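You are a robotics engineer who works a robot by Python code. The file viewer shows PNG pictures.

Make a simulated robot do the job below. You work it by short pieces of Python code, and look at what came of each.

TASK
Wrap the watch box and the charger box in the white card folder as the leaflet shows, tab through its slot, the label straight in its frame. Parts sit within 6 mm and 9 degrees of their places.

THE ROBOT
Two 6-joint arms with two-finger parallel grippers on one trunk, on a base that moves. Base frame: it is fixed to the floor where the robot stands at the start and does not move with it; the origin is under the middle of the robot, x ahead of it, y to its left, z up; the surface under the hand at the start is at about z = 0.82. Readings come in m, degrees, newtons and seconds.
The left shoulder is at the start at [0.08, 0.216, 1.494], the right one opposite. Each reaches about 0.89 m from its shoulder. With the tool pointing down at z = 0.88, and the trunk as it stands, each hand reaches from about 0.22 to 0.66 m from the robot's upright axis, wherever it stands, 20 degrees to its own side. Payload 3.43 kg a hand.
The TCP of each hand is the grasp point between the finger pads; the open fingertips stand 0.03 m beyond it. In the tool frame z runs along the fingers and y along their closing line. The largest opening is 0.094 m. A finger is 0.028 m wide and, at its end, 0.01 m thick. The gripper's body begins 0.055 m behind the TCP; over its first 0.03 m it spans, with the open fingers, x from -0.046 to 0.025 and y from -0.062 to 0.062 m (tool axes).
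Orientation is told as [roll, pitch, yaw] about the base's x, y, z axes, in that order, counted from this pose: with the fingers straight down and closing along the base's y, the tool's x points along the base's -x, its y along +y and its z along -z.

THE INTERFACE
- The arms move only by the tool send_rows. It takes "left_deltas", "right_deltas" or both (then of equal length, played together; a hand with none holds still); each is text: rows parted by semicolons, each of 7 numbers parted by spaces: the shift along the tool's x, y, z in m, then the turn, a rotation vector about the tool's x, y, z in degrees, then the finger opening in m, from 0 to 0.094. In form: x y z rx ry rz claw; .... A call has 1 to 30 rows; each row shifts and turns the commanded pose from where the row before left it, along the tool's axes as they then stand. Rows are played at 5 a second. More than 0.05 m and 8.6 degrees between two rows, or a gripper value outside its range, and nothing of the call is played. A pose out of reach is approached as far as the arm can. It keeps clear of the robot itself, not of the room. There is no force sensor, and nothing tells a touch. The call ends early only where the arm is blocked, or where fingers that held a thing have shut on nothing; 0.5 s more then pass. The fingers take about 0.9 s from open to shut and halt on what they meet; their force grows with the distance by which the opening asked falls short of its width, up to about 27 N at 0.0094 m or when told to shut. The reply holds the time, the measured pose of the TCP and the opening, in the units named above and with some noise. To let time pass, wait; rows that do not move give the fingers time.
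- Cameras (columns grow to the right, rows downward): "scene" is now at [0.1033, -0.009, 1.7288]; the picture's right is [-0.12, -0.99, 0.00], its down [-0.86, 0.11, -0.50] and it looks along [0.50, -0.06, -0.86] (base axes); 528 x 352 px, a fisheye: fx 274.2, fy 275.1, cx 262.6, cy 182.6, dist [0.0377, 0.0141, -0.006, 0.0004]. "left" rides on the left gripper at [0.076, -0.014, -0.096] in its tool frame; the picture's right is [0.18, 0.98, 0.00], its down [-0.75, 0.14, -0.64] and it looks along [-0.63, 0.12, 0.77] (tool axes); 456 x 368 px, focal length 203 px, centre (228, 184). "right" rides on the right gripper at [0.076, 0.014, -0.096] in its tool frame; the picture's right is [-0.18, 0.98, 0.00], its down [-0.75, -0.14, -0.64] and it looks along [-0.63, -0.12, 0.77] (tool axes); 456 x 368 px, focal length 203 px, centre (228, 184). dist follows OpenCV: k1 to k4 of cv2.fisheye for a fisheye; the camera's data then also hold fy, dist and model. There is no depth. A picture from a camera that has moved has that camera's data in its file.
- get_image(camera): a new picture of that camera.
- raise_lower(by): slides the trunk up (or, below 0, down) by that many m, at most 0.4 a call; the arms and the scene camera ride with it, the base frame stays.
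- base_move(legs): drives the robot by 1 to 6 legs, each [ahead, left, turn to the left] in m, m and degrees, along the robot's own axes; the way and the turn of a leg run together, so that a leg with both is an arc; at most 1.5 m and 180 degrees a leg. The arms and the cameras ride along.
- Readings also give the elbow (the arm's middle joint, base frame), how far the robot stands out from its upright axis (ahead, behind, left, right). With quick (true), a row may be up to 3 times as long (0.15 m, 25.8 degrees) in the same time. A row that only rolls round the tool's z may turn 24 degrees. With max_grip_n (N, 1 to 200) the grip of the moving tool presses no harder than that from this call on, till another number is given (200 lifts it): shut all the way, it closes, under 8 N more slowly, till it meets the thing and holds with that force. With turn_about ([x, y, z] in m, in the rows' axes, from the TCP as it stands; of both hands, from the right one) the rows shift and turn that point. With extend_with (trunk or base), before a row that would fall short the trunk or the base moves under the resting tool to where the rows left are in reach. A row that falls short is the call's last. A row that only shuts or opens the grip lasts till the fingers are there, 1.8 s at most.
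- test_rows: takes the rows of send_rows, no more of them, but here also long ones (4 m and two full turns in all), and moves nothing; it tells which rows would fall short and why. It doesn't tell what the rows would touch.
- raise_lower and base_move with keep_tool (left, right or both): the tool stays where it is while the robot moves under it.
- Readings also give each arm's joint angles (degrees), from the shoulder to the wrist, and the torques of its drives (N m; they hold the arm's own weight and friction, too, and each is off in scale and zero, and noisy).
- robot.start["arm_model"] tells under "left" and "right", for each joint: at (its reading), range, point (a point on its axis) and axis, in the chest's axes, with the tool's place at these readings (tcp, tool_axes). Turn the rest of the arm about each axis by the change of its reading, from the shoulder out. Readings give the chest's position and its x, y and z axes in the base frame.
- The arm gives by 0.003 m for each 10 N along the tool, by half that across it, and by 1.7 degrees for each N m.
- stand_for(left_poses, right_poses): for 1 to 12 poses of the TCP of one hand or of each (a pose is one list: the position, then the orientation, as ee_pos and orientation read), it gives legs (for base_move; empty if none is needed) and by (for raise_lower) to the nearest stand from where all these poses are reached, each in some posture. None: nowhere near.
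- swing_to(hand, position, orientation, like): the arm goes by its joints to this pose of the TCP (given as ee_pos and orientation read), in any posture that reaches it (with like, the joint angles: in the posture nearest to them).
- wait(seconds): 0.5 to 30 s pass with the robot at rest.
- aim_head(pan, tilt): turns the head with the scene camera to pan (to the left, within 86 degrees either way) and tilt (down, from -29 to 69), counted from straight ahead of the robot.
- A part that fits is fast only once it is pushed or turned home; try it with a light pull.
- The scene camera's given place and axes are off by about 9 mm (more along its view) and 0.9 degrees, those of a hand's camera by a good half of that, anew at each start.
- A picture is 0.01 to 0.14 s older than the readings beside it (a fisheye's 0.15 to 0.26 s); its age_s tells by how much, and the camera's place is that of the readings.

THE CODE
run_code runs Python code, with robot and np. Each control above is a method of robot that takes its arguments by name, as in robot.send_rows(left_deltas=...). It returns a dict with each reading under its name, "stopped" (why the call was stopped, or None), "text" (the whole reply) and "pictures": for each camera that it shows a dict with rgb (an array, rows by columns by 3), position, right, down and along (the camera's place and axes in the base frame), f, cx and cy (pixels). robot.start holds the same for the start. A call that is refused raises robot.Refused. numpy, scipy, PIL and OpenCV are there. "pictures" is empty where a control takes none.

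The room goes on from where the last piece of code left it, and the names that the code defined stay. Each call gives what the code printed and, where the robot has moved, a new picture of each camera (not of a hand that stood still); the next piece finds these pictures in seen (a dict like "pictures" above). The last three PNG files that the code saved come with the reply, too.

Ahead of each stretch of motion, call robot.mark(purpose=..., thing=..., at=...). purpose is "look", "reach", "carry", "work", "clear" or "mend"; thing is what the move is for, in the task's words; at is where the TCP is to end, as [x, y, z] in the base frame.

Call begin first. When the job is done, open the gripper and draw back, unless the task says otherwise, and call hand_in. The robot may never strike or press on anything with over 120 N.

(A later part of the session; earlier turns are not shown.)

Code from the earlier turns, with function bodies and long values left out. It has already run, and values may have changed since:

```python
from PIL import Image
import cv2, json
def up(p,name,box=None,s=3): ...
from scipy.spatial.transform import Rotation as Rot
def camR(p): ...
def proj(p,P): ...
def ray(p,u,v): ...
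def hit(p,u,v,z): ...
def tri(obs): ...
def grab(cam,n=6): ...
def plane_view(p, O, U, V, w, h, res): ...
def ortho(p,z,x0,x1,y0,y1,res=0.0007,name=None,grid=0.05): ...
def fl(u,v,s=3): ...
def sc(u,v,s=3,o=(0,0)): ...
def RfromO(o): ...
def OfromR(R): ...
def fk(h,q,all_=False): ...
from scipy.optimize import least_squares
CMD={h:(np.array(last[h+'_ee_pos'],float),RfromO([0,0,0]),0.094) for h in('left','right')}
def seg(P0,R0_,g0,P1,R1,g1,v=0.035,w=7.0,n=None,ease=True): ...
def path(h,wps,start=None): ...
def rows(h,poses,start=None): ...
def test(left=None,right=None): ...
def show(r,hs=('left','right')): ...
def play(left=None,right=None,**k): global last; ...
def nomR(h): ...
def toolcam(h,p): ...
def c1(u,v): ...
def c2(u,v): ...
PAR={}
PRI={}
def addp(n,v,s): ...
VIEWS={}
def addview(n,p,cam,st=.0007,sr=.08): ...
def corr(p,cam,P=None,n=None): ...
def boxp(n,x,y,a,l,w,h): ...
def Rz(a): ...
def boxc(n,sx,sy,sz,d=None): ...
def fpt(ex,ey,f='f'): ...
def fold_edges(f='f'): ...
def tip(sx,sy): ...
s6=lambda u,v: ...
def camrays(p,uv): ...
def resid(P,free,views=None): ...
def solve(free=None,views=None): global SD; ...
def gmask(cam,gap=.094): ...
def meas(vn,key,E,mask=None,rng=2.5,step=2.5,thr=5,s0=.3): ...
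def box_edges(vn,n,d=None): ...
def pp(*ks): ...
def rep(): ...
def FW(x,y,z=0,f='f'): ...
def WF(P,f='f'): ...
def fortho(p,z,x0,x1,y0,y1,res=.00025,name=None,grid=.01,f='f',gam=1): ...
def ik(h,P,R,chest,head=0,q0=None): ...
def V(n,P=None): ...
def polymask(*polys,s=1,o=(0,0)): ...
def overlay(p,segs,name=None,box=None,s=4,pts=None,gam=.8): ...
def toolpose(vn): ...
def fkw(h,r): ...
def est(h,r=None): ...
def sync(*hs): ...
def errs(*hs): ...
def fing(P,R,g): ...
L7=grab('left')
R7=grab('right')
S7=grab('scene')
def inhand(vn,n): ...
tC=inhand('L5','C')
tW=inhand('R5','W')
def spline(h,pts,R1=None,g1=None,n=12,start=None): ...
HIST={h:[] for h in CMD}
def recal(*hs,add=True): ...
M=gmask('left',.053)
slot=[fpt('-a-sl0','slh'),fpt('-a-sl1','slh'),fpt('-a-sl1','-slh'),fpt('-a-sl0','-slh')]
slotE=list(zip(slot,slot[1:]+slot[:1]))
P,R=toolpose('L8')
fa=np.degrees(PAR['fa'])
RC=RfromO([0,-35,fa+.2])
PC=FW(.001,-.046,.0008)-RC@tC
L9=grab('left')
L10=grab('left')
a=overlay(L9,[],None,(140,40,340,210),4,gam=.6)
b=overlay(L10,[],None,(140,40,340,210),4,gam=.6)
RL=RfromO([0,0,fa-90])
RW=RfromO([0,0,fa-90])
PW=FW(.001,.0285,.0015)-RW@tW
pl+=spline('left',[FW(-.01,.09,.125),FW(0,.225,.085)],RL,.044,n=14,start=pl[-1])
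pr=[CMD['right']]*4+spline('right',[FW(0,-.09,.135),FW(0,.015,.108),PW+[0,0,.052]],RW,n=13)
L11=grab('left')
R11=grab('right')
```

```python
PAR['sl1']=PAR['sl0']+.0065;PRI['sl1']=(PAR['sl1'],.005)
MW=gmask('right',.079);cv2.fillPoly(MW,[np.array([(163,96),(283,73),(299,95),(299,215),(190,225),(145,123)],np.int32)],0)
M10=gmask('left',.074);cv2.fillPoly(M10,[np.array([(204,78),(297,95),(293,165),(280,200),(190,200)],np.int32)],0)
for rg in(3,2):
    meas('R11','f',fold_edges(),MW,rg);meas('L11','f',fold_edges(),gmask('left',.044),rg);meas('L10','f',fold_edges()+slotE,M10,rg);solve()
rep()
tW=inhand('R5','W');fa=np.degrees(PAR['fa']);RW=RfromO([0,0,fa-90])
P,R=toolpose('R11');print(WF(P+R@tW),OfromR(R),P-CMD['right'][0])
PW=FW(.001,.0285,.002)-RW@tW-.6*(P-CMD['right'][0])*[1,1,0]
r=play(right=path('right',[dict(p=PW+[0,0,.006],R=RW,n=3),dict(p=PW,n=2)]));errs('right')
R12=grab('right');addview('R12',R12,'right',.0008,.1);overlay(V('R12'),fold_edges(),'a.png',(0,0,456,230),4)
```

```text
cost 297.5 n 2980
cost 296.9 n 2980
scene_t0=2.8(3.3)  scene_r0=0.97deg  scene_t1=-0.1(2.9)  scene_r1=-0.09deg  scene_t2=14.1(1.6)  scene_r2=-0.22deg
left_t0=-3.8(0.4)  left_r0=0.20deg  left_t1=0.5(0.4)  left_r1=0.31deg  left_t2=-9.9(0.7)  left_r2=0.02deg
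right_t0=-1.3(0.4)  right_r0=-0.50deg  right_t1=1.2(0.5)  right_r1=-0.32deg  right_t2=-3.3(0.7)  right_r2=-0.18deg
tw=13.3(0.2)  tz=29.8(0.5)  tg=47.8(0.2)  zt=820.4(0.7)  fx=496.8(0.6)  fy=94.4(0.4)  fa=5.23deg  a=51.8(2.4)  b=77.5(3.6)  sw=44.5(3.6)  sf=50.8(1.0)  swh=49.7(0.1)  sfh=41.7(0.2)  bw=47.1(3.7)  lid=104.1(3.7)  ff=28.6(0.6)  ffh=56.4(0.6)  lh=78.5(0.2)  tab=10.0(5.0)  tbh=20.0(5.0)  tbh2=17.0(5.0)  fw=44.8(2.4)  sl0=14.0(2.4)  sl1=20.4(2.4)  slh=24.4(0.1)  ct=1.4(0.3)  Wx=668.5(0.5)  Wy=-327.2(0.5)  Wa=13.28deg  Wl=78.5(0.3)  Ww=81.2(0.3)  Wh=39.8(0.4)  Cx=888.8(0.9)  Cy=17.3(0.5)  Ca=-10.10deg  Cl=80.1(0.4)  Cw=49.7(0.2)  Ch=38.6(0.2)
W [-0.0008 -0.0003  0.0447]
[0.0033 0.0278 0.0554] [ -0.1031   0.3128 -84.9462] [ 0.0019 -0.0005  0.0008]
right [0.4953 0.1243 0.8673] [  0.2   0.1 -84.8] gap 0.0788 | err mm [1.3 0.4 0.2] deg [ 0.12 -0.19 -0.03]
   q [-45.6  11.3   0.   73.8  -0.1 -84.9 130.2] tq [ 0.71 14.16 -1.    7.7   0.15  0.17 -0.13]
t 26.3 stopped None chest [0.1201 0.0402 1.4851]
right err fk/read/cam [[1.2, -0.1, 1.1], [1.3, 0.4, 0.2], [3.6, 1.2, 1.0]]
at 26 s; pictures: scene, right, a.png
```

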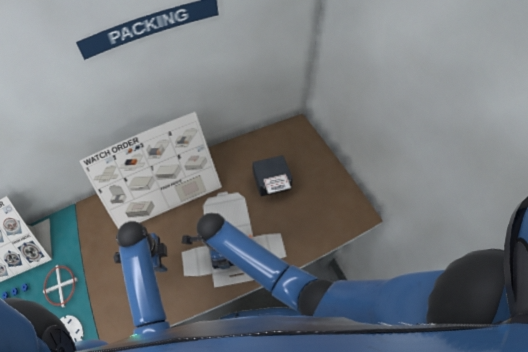

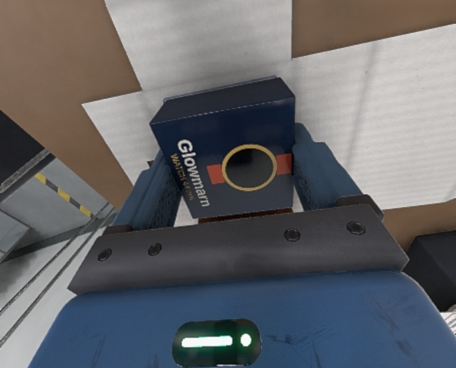

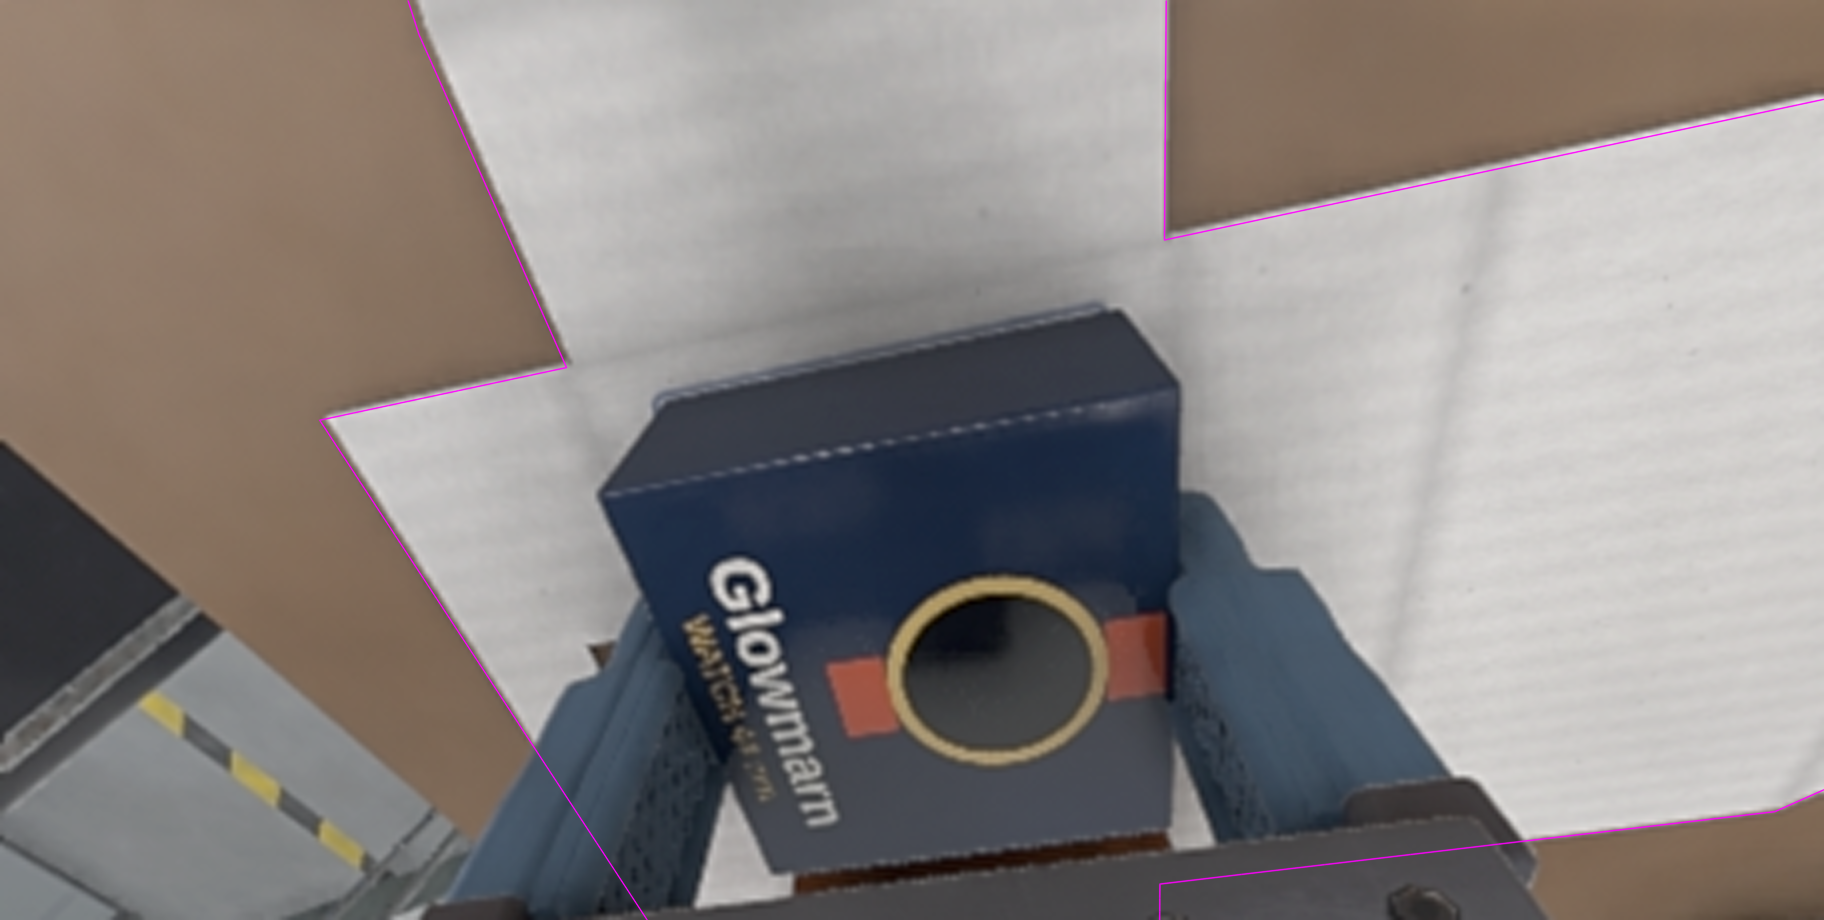

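```python
recal('right')
meas('R12','f',fold_edges(),MW,3)
robot.mark(purpose='clear',thing='watch box',at=(CMD['right'][0]+[0,0,.04]).tolist())
r=play(right=path('right',[dict(g=.094,n=1),dict(p=CMD['right'][0]+[0,0,.04],n=2,ease=False)]))
R13=grab('right');addview('R13',R13,'right',.0008,.1)
RL=RfromO([0,0,fa-90]);RR=RfromO([0,0,fa+90])
robot.mark(purpose='reach',thing='side flaps of the card folder',at=FW(0,-.192,.036).tolist())
pr=spline('right',[FW(0,-.10,.092),FW(0,-.17,.068),FW(0,-.193,.037)],None,.044,n=22)
pr=[(p,Rz(np.pi*(i+1)/22)@CMD['right'][1],g) for i,(p,R,g) in enumerate(pr)];pr[-1]=(pr[-1][0],RR,.044)
pl=[CMD['left']]*14+path('left',[dict(p=FW(0,.193,.037),R=RL,n=8)])
test(pl,pr);r=play(pl,pr);errs('left','right');recal('left','right')
L14=grab('left');R14=grab('right');S14=grab('scene');addview('L14',L14,'left',.0008,.1);addview('R14',R14,'right',.0008,.1)
a=overlay(V('L14'),fold_edges(),None,(150,110,330,230),5);b=overlay(V('R14'),fold_edges(),None,(150,110,330,230),5)
Image.fromarray(np.hstack([a,b])).save('a.png');overlay(V('R13'),fold_edges(),'b.png',(0,0,456,230),4)
```

```text
right recal [0.8 0.2 0.2] [ 0.04 -0.07 -0.06] act-cmd mm [[-0.5, 1.4, -0.9], [-0.3, -1.6, 0.1], [1.2, 0.2, 0.5]]
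right [0.496  0.1229 0.9058] [  0.2   0.1 -84.8] gap 0.0937 | err mm [ 1.2 -1.3 -1.6] deg [ 0.08 -0.12  0.03]
   q [-45.4  10.3   0.   82.2  -0.1 -92.2 130.1] tq [ 0.58 13.8  -0.68  6.88  0.06  0.17 -0.13]
t 27.8 stopped None chest [0.1201 0.0401 1.4851]
every row is in reach
left [0.478  0.2881 0.8562] [  0.1   0.  -84.8] gap 0.0439 | err mm [-1.2  1.5 -1.2] deg [ 0.01 -0.1  -0.03]
   q [  6.6 -11.3   0.   97.2   0.  -85.8 -91.2] tq [ 0.84  4.64  0.14  7.26  0.    0.08 -0.08]
right [ 0.5146 -0.0958  0.8578] [ 0.2 -0.1 95.2] gap 0.0432 | err mm [0.2 2.  0.4] deg [ 0.08  0.21 -0.03]
   q [-14.   -4.1   0.   90.5   0.2 -86.4 -81.5] tq [ 1.11  7.63 -0.64  6.58 -0.04  0.25 -0.1 ]
t 32.7 stopped None chest [0.1203 0.04   1.4851]
left err fk/read/cam [[-0.4, -0.2, 0.6], [-1.2, 1.5, -1.2], [0.5, 0.6, 0.2]]
right err fk/read/cam [[0.9, 0.1, 1.9], [0.2, 2.0, 0.4], [-0.8, -0.2, 2.4]]
left recal [-0.1  0.1 -0. ] [ 0.01 -0.01 -0.  ] act-cmd mm [[1.7, -1.0, -0.3], [-1.4, -0.1, 0.0], [-0.3, 0.5, -0.1]]
right recal [-0.   0.2  0.3] [ 0.02  0.02 -0.  ] act-cmd mm [[-0.3, -1.7, -0.3], [1.2, 0.1, 0.1], [0.1, 0.5, 1.2]]
at 33 s; pictures: scene, right, left, a.png, b.png
```

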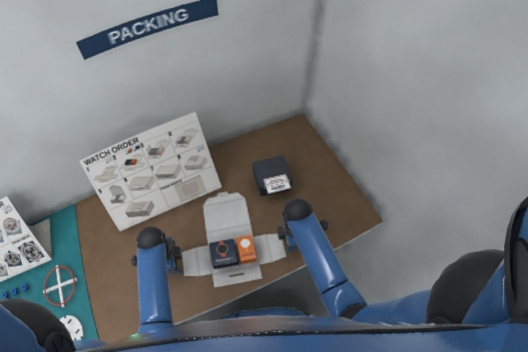

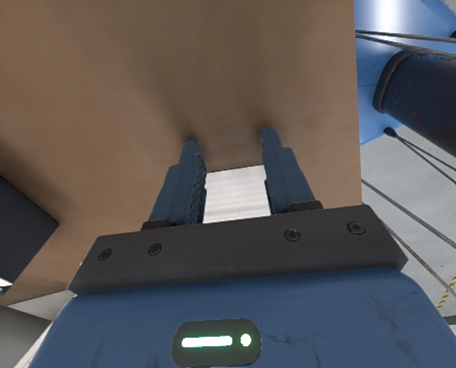

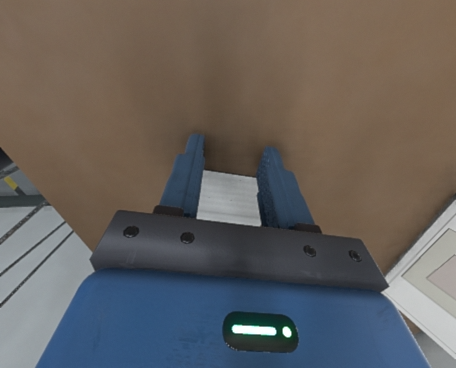

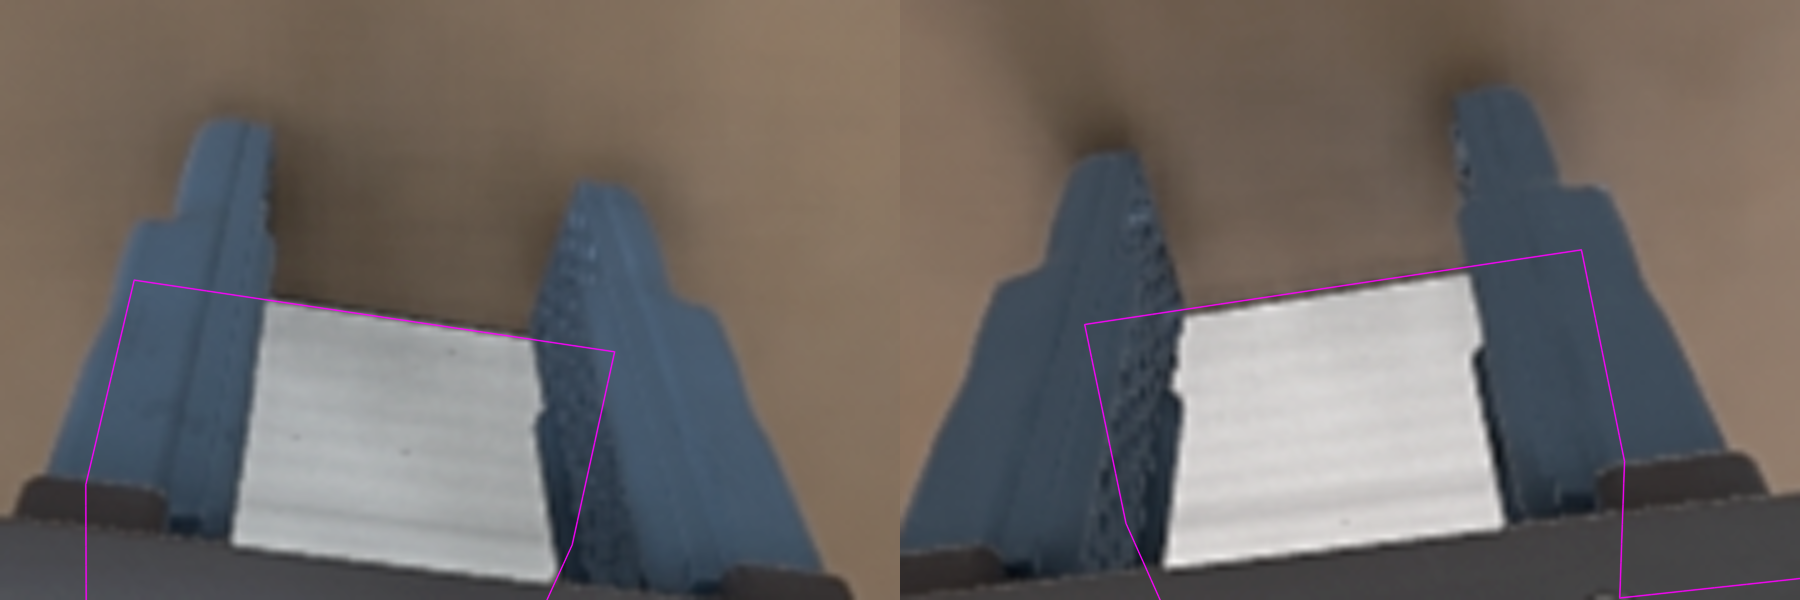

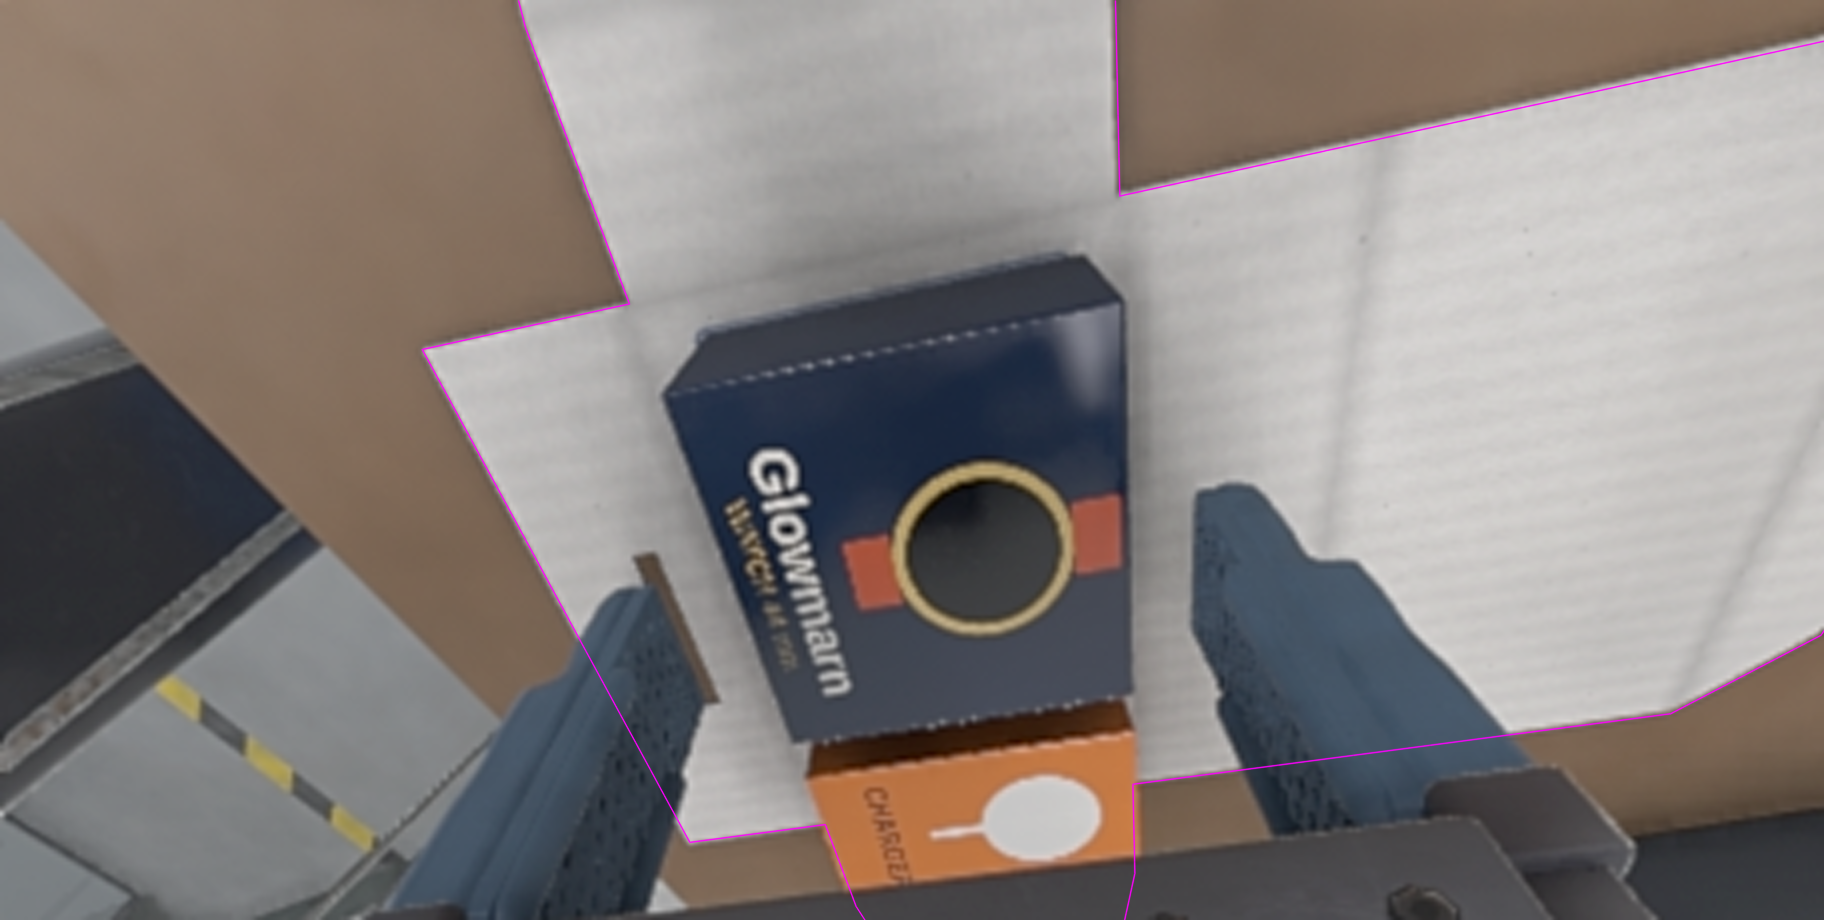

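```python
E_T=np.array([-.0135,0,.03])
def sidepose(h,r_,z,beta=0,g=None,x=0,f='f'):
    s=1 if h=='left' else -1;R=RfromO([0,-beta,np.degrees(PAR[f+'a'])-90*s])
    return (FW(x/1000,s*r_/1000,z/1000,f)-R@E_T,R,CMD[h][2] if g is None else g)
def goto(h,*poses,n=None,v=.035,start=None,ease=True):
    return path(h,[dict(p=p[0],R=p[1],g=p[2],n=n,v=v,ease=ease) for p in poses],start)
def tipF(h,pt=E_T,f='f'):
    P,R,A=est(h);return np.round(WF(P+R@pt,f)*1000,1),np.round(WF(CMD[h][0]+CMD[h][1]@pt,f)*1000,1)
r=play(goto('left',sidepose('left',176,-.3,-1.5),n=3),goto('right',sidepose('right',176,-1.0,-1.5),n=3))
errs('left','right');print(tipF('left'),tipF('right'))
L15=grab('left');R15=grab('right');addview('L15',L15,'left',.0008,.1);addview('R15',R15,'right',.0008,.1)
a=overlay(V('L15'),fold_edges(),None,(150,110,330,230),5);b=overlay(V('R15'),fold_edges(),None,(150,110,330,230),5)
Image.fromarray(np.hstack([a,b])).save('a.png')
```

```text
left [0.4797 0.2828 0.8511] [  0.    1.6 -84.7] gap 0.0439 | err mm [0.1 0.5 0.6] deg [0.1  0.01 0.07]
   q [  4.6 -10.8   0.   95.6  -1.6 -85.  -89. ] tq [ 0.81  4.59  0.3   6.94 -0.05  0.2  -0.08]
right [ 0.5123 -0.0945  0.8515] [-0.1  1.4 95.1] gap 0.0432 | err mm [-1.7 -1.   1.7] deg [ 0.11 -0.09 -0.13]
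   q [-15.7  -3.9   0.   88.8  -1.4 -85.2 -79.6] tq [-0.18  7.94 -0.97  5.82  0.26  0.22 -0.12]
t 33.6 stopped None chest [0.12   0.04   1.4852]
left err fk/read/cam [[0.4, 0.1, 1.5], [0.1, 0.5, 0.6], [-0.6, 1.0, 0.5]]
right err fk/read/cam [[-1.2, -0.8, 1.6], [-1.7, -1.0, 1.7], [-0.7, -1.9, 2.1]]
(array([ -0. , 176.6,   0.6]), array([  0. , 176. ,  -0.3])) (array([  -1.2, -177.1,    0.8]), array([  -0., -176.,   -1.]))
at 34 s; pictures: scene, right, left, a.png
```

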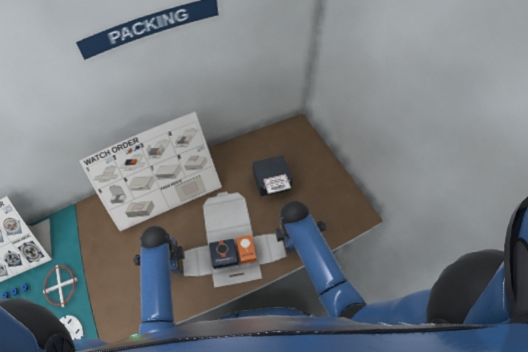

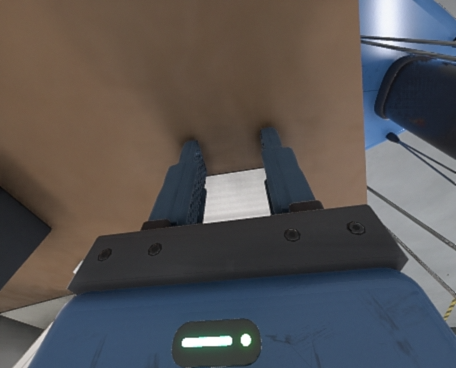

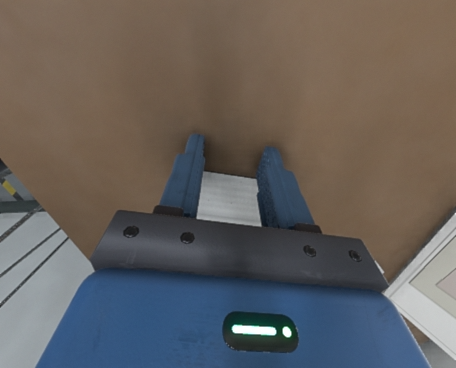

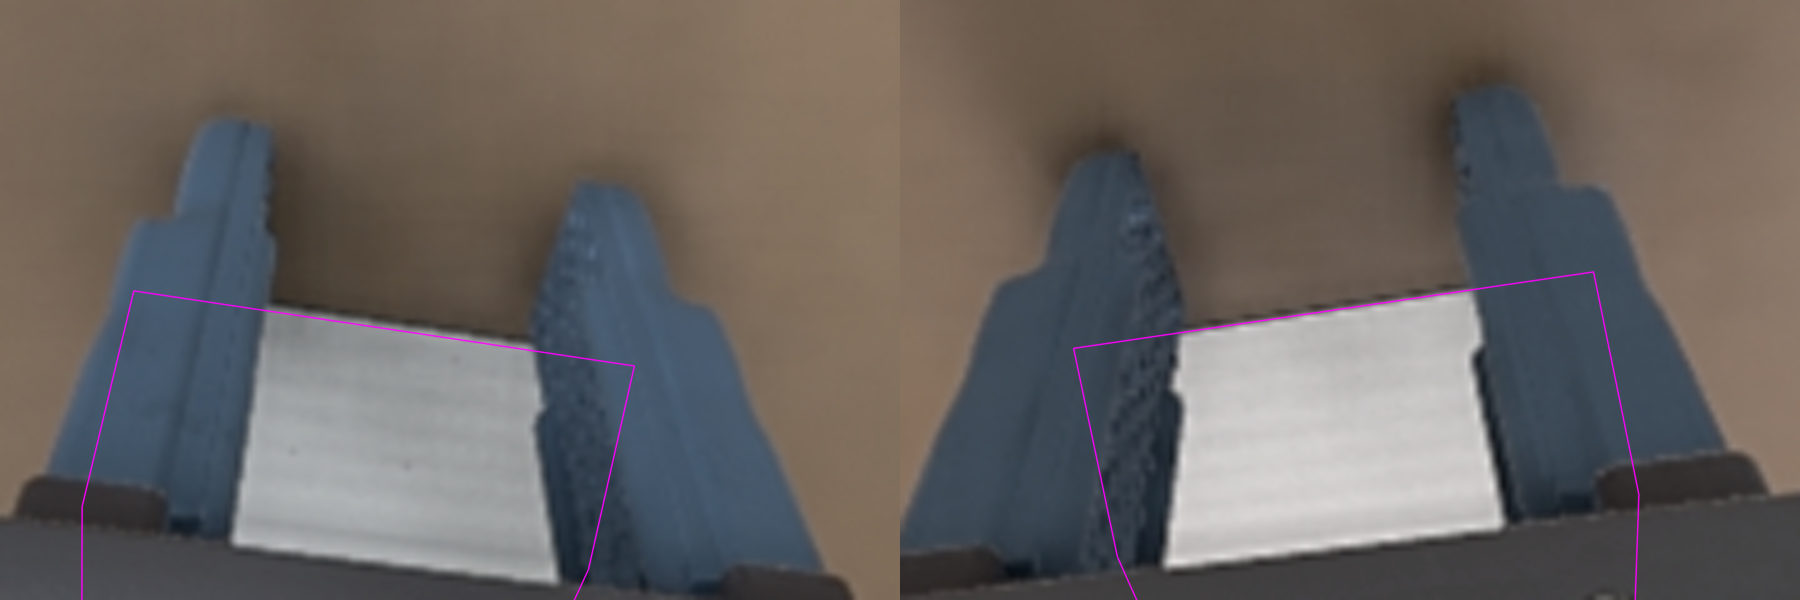

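```python
def edge_row(p,cols,r0,r1):
    out=[]
    for c in cols:
        pr=p['rgb'][r0:r1,c-1:c+2].astype(float).mean((1,2));g=np.diff(pr);i=np.argmax(g);w=np.clip(g[max(i-2,0):i+3],0,None);out.append(r0+.5+w@np.arange(max(i-2,0),max(i-2,0)+len(w))/w.sum())
    return np.mean(out)
robot.mark(purpose='work',thing='left side wall of the card folder',at=sidepose('left',170.5,-1.2)[0].tolist())
r=play(goto('left',sidepose('left',175,-1.2,-1.5),sidepose('left',170.5,-1.2,-1.5),n=1))
show(r,['right']);print(tipF('left'),tipF('right'))
L16=grab('left');R16=grab('right');addview('L16',L16,'left',.0008,.1);addview('R16',R16,'right',.0008,.1)
print('L edge',edge_row(L15,range(215,245),160,190),edge_row(L16,range(215,245),160,190),'R edge',edge_row(R15,range(215,255),160,190),edge_row(R16,range(215,255),160,190))
a=overlay(V('L16'),fold_edges(),None,(150,110,330,230),5);b=overlay(V('R16'),fold_edges(),None,(150,110,330,230),5)
Image.fromarray(np.hstack([a,b])).save('a.png')
```

```text
left [0.4792 0.276  0.8502] [  0.    1.6 -84.6] gap 0.0439 | err mm [-0.9 -0.8  0.6] deg [0.1  0.01 0.17]
   q [  3.5 -10.9   0.   95.6  -1.6 -84.8 -87.8] tq [-0.43  5.28  0.23  6.71  0.31  0.15 -0.03]
t 34.5 stopped None chest [0.1205 0.0407 1.4834]
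right [ 0.5121 -0.0944  0.8515] [-0.1  1.4 95.1] gap 0.0432 | err mm [-1.9 -0.9  1.7] deg [ 0.11 -0.09 -0.13]
   q [-15.7  -3.9   0.   88.8  -1.4 -85.2 -79.6] tq [ 0.23  7.01 -0.68  6.14  0.35  0.15 -0.1 ]
t 34.5 stopped None chest [0.1205 0.0407 1.4834]
(array([  0. , 170.2,  -0.1]), array([  0. , 170.5,  -1.2])) (array([  -1.1, -176.8,    0.3]), array([  -0., -176.,   -1.]))
L edge 174.66510279457762 171.49189861389513 R edge 171.90470559297344 170.4251935248709
at 34 s; pictures: scene, left, a.png
```

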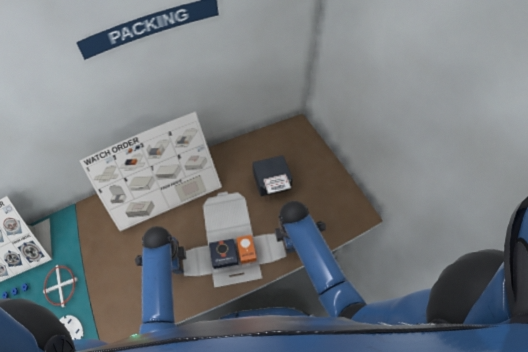

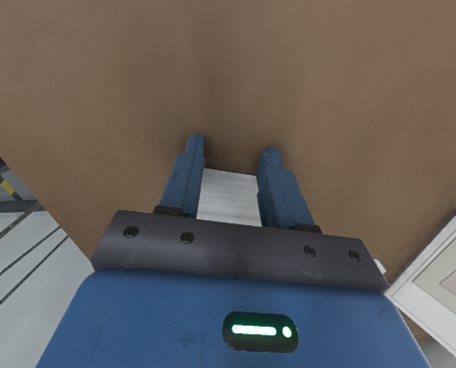

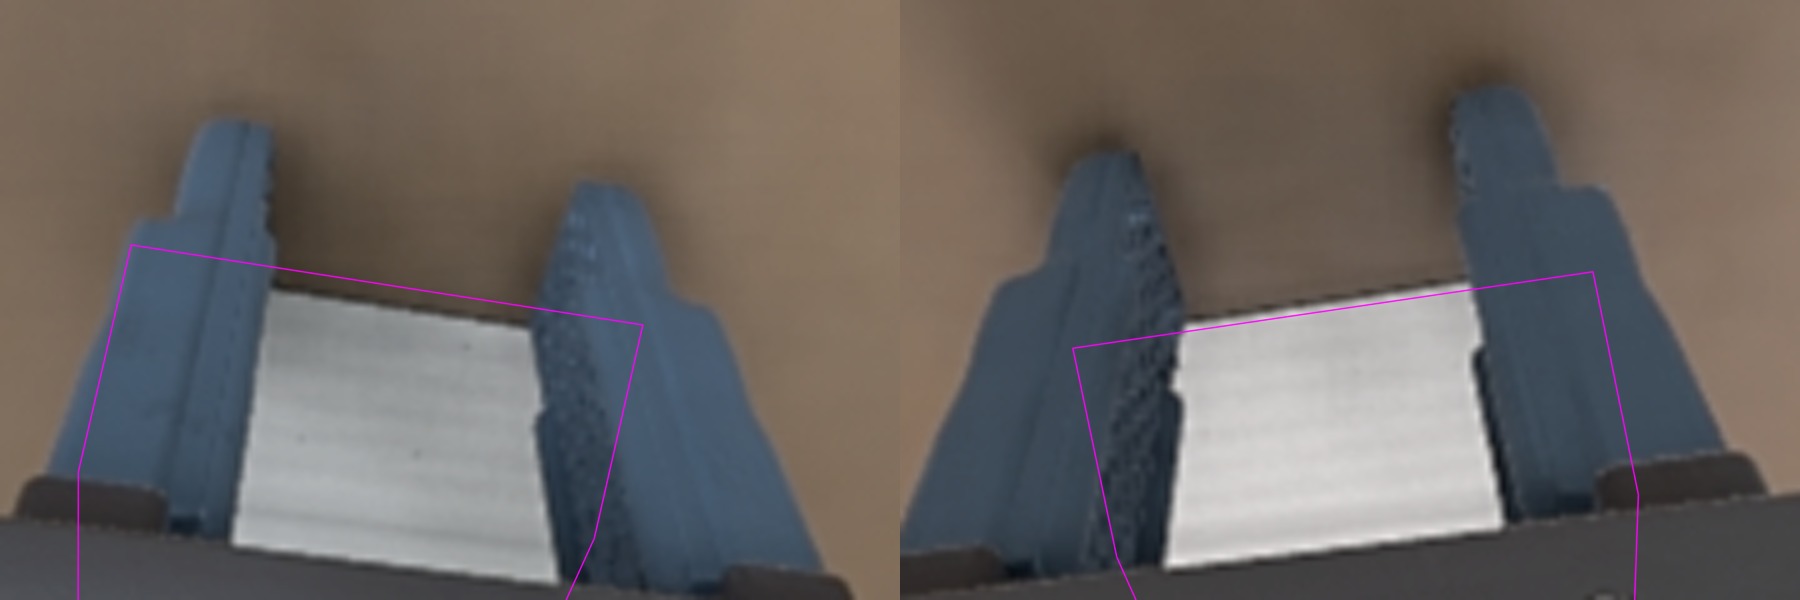

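```python
def shift(p,q,box):
    f=lambda p:cv2.GaussianBlur(p['rgb'][box[1]:box[3],box[0]:box[2]].astype(np.float32).mean(2),(0,0),.8)
    W=np.eye(2,3,dtype=np.float32);c,W=cv2.findTransformECC(f(p),f(q),W,cv2.MOTION_TRANSLATION,(3,100,1e-6),None,1);return np.round(W[:,2],2),round(c,3)
print('R disp',shift(R15,R16,(0,190,70,280)),'R table edge',shift(R15,R16,(345,20,400,200)))
print('L table edge',shift(L15,L16,(0,100,90,240)),'L leaflet',shift(L15,L16,(390,130,456,330)))
S16=grab('scene');print('scene folder',shift(S14,S16,(205,190,262,290)),'ref',shift(S14,S16,(245,150,300,200)))
for h,v,T in(('left','L16','TL'),('right','R16','TR')):
    print(h,proj(V(T),[[-.0135,-.01,.0285],[-.0135,.01,.0285]]))
a=overlay(R15,[],None,(190,150,290,230),9,gam=1);b=overlay(R16,[],None,(190,150,290,230),9,gam=1)
Image.fromarray(np.hstack([a,b])).save('a.png');overlay(S16,[],'b.png',(160,180,320,295),9,gam=1)
```

```text
R disp (array([-0.34, -0.13], dtype=float32), 0.998) R table edge (array([-0.12,  0.14], dtype=float32), 0.998)
L table edge (array([-1.59, -1.4 ], dtype=float32), 0.952) L leaflet (array([ 2.62, -0.81], dtype=float32), 0.994)
scene folder (array([ 0.05, -0.08], dtype=float32), 0.999) ref (array([ 0.02, -0.02], dtype=float32), 1.0)
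left [[215.8693 169.2835]
 [240.268  172.9982]]
right [[221.8245 169.1965]
 [247.3876 165.3671]]
at 34 s; pictures: a.png, b.png
```

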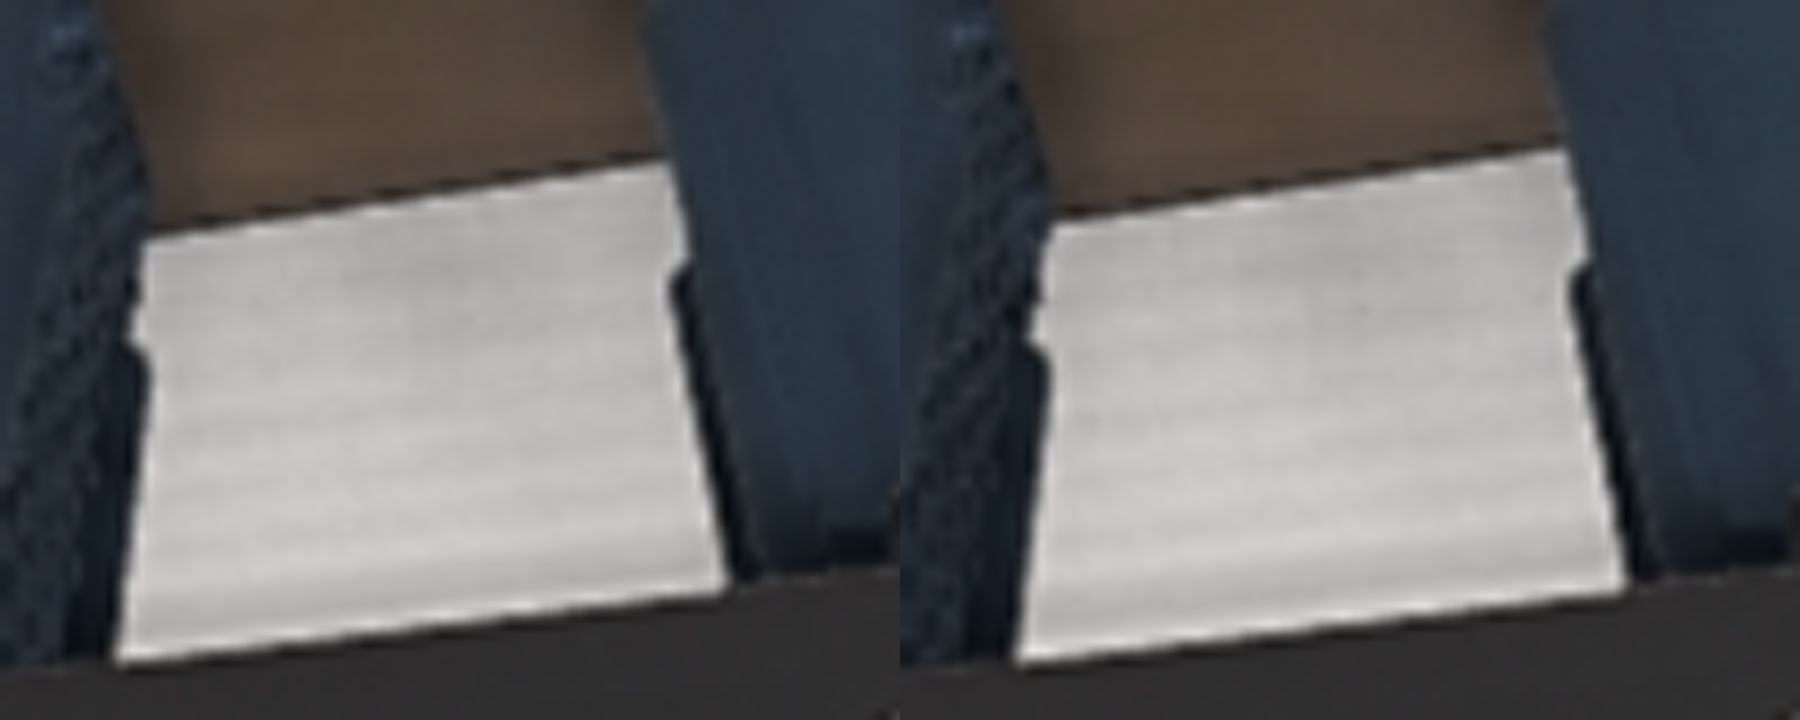

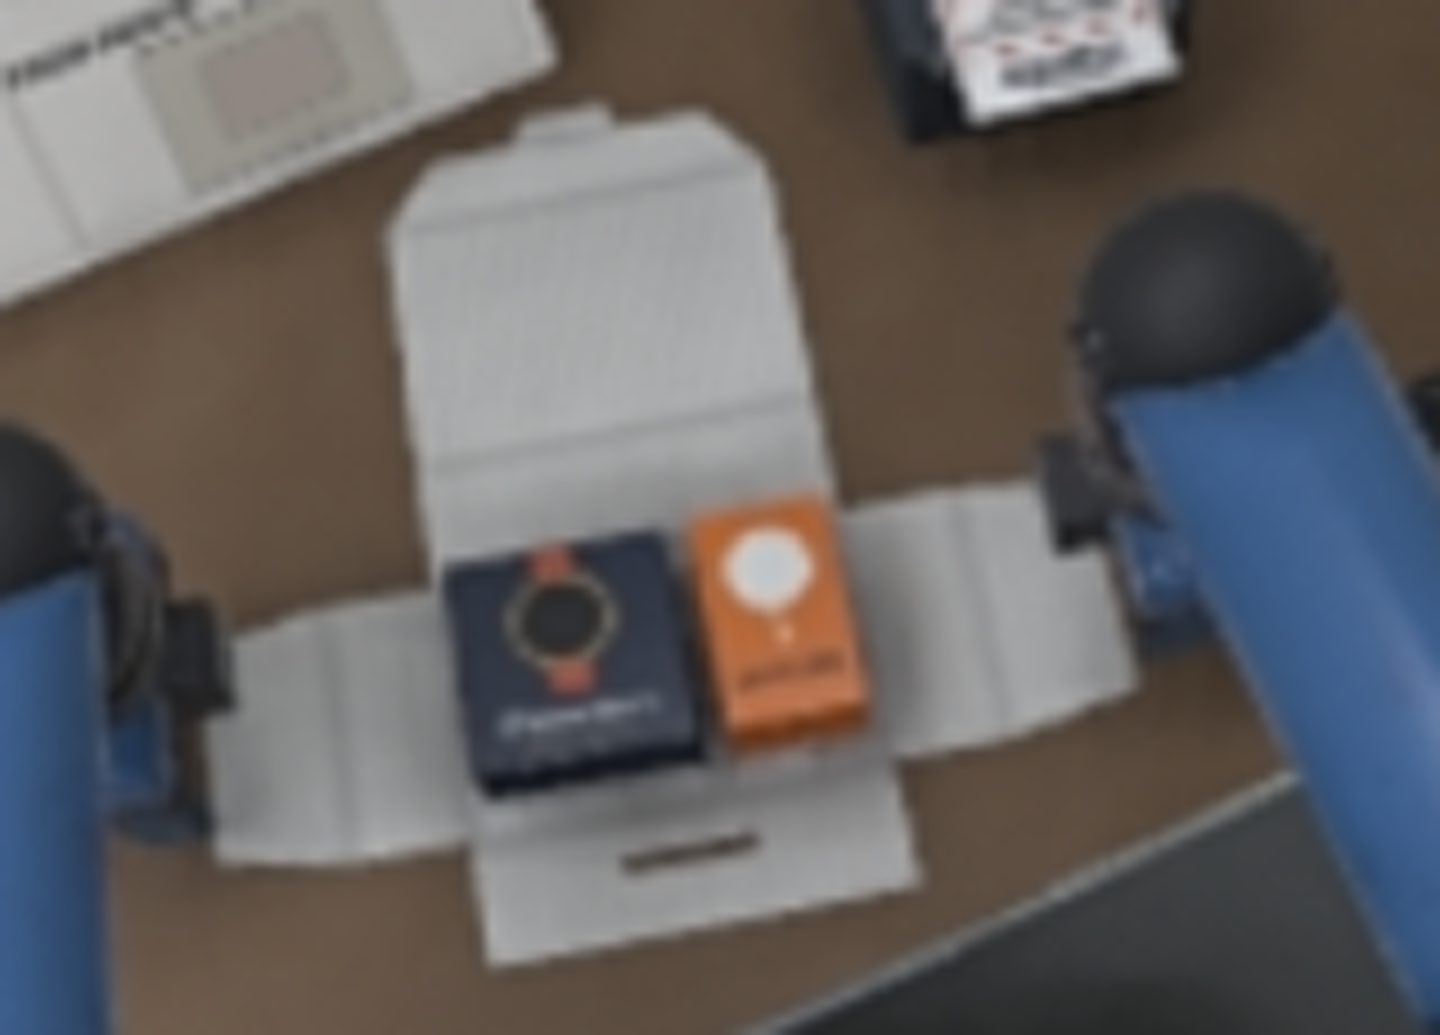

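```python
def arc(h,r0,pts,z0=0,f='f'):
    return [sidepose(h,r0+rho*np.cos(np.radians(th)),z0+rho*np.sin(np.radians(th)),be,f=f) for th,rho,be in pts]
robot.mark(purpose='work',thing='left side wall of the card folder',at=arc('left',75.2,[(14,92.5,0)])[0][0].tolist())
r=play(arc('left',75.2,[(.3,94.8,-1.5),(2,94.3,-1),(4.5,93.8,0),(7.5,93.3,1),(11,92.9,2),(14,92.5,3)]))
print(tipF('left'),tipF('right'))
L17=grab('left');R17=grab('right');S17=grab('scene');addview('L17',L17,'left',.0008,.1);addview('R17',R17,'right',.0008,.1)
print('L edge',edge_row(L17,range(215,245),140,190),'R edge',edge_row(R17,range(215,255),160,190))
a=overlay(V('L17'),fold_edges(),None,(150,110,330,230),5);b=overlay(V('R17'),fold_edges(),None,(150,110,330,230),5)
Image.fromarray(np.hstack([a,b])).save('a.png');overlay(S17,[],'b.png',(160,180,320,295),9,gam=1)
```

```text
left [0.4799 0.2729 0.8714] [  0.   -2.7 -84.8] gap 0.0443 | err mm [-0.5 -0.8 -0.7] deg [ 0.3   0.03 -0.03]
   q [  5.7 -11.7   0.  100.2   2.7 -88.4 -90.3] tq [ 0.44  4.47  0.24  7.3  -0.05  0.07 -0.07]
t 36.0 stopped None chest [0.1208 0.0404 1.4834]
(array([ -0.3, 164.3,  21.6]), array([  0. , 165. ,  22.4])) (array([  -1.1, -176.7,    0.2]), array([  -0., -176.,   -1.]))
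L edge 151.66741632152065 R edge 168.40397049391171
at 36 s; pictures: scene, left, a.png, b.png
```

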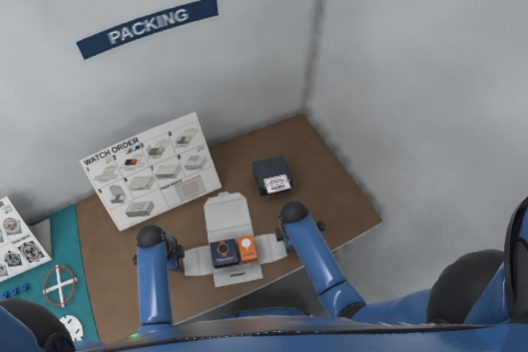

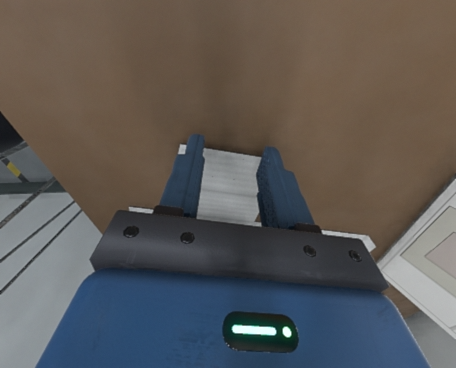

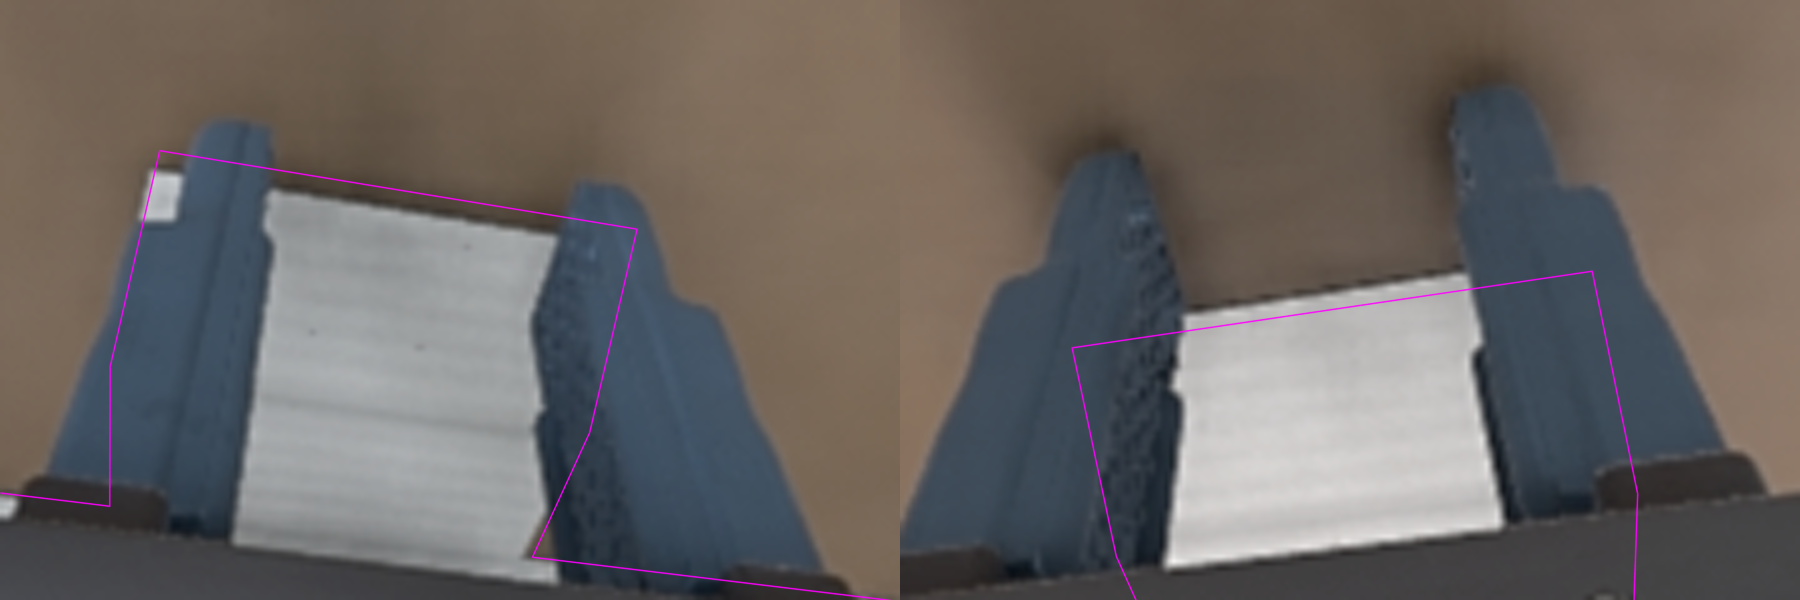

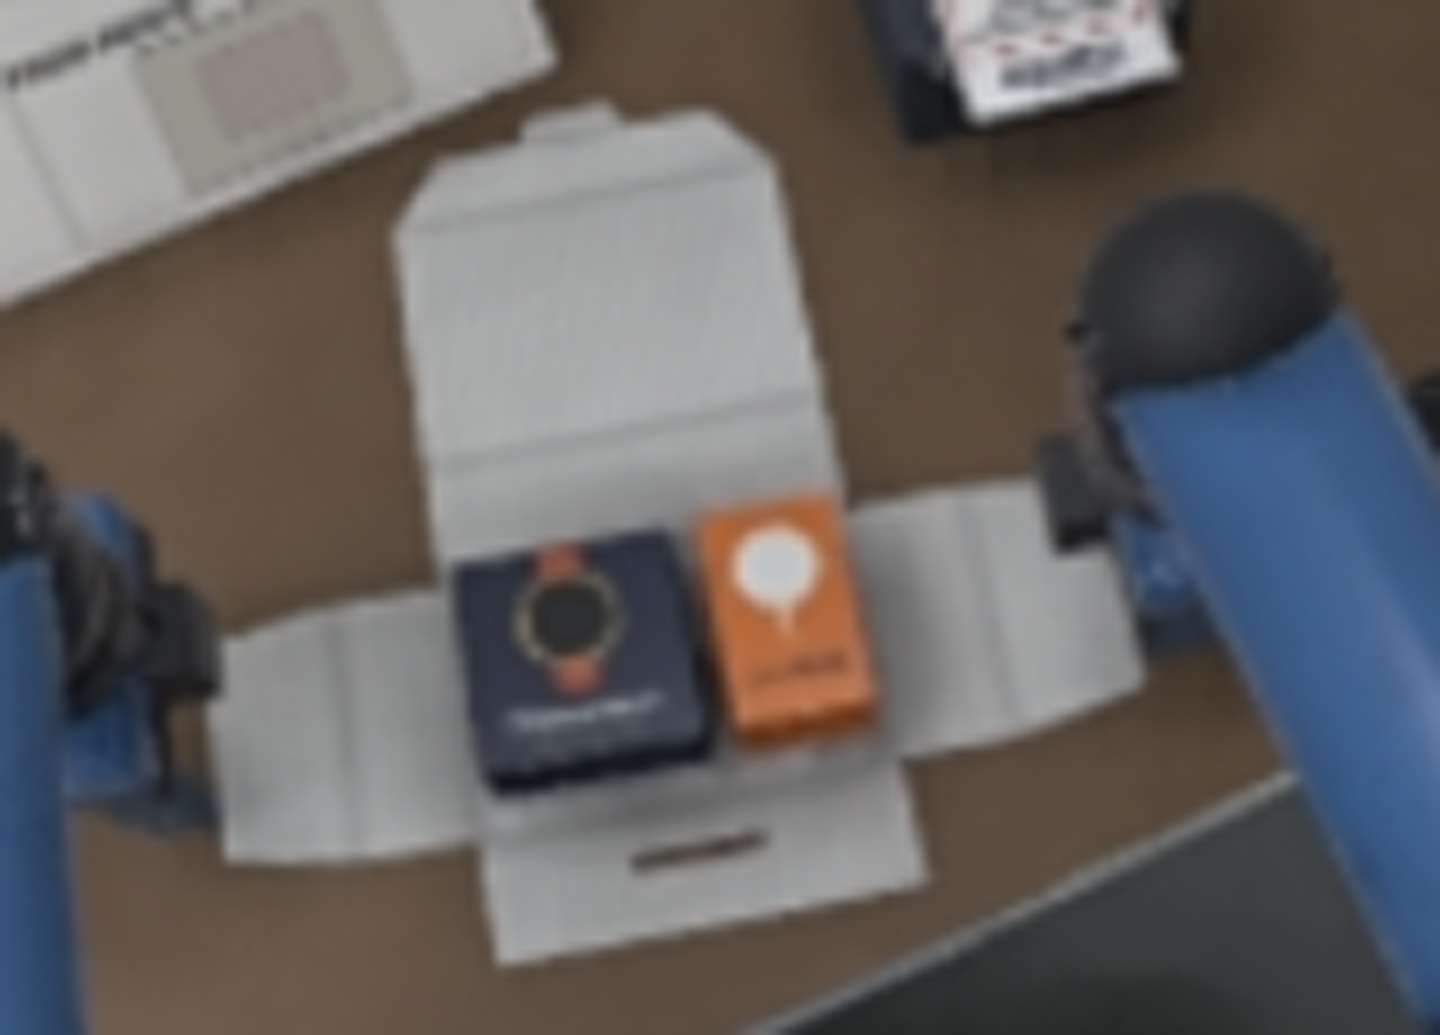

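```python
robot.mark(purpose='mend',thing='side walls of the card folder',at=sidepose('left',168,-1.5)[0].tolist())
pl=[sidepose('left',*a) for a in((171,13,1),(173,3,-1),(172,-1.5,-1.5),(168,-1.5,-1.5),(168,-1.5,-1.5))]
pr=[sidepose('right',176,z,-1.5) for z in(-1,-1,-1.6,-1.6,-1.6)]
r=play(pl,pr)
NV=[18]
def snap(n=4):
    i=NV[0];NV[0]+=1;out=[]
    for c,k in(('left','L'),('right','R'),('scene','S')):
        p=grab(c,n if c!='scene' else 2*n);globals()[f'{k}{i}']=p;VIEWS[f'{k}{i}']=(p,c);out.append(V(f'{k}{i}'))
    print('views',i);return out
Lc,Rc,Sc=snap()
print(tipF('left'),tipF('right'))
print('L edge',edge_row(Lc,range(215,245),140,190),'R edge',edge_row(Rc,range(215,255),140,190))
def std(box=(160,180,320,295)):
    a=overlay(Lc,[],None,(150,110,330,230),5);b=overlay(Rc,[],None,(150,110,330,230),5)
    Image.fromarray(np.hstack([a,b])).save('a.png');overlay(Sc,[],'b.png',box,8,gam=1)
std()
```

```text
left [0.478  0.2759 0.8506] [ -0.1   1.8 -84.8] gap 0.0443 | err mm [-2.3  1.5  1.3] deg [ 0.29  0.13 -0.03]
   q [  3.  -11.1   0.   95.7  -1.8 -84.7 -87.4] tq [-0.39  5.12  0.26  6.04  0.62  0.27  0.  ]
right [ 0.5121 -0.0944  0.8515] [-0.1  1.4 95.1] gap 0.0427 | err mm [-1.9 -0.9  2.3] deg [ 0.11 -0.09 -0.13]
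   q [-15.6  -3.8   0.   88.6  -1.4 -85.1 -79.6] tq [ 0.04  6.78 -0.87  4.96  0.46  0.18 -0.13]
t 37.0 stopped None chest [0.1184 0.0412 1.484 ]
views 18
(array([ -1.8, 169.8,  -0.4]), array([ -0. , 168. ,  -1.5])) (array([  -1.4, -176.7,    0.3]), array([  -0. , -176. ,   -1.6]))
L edge 172.91613774134277 R edge 168.37666258198172
at 37 s; pictures: scene, left, a.png, b.png
```

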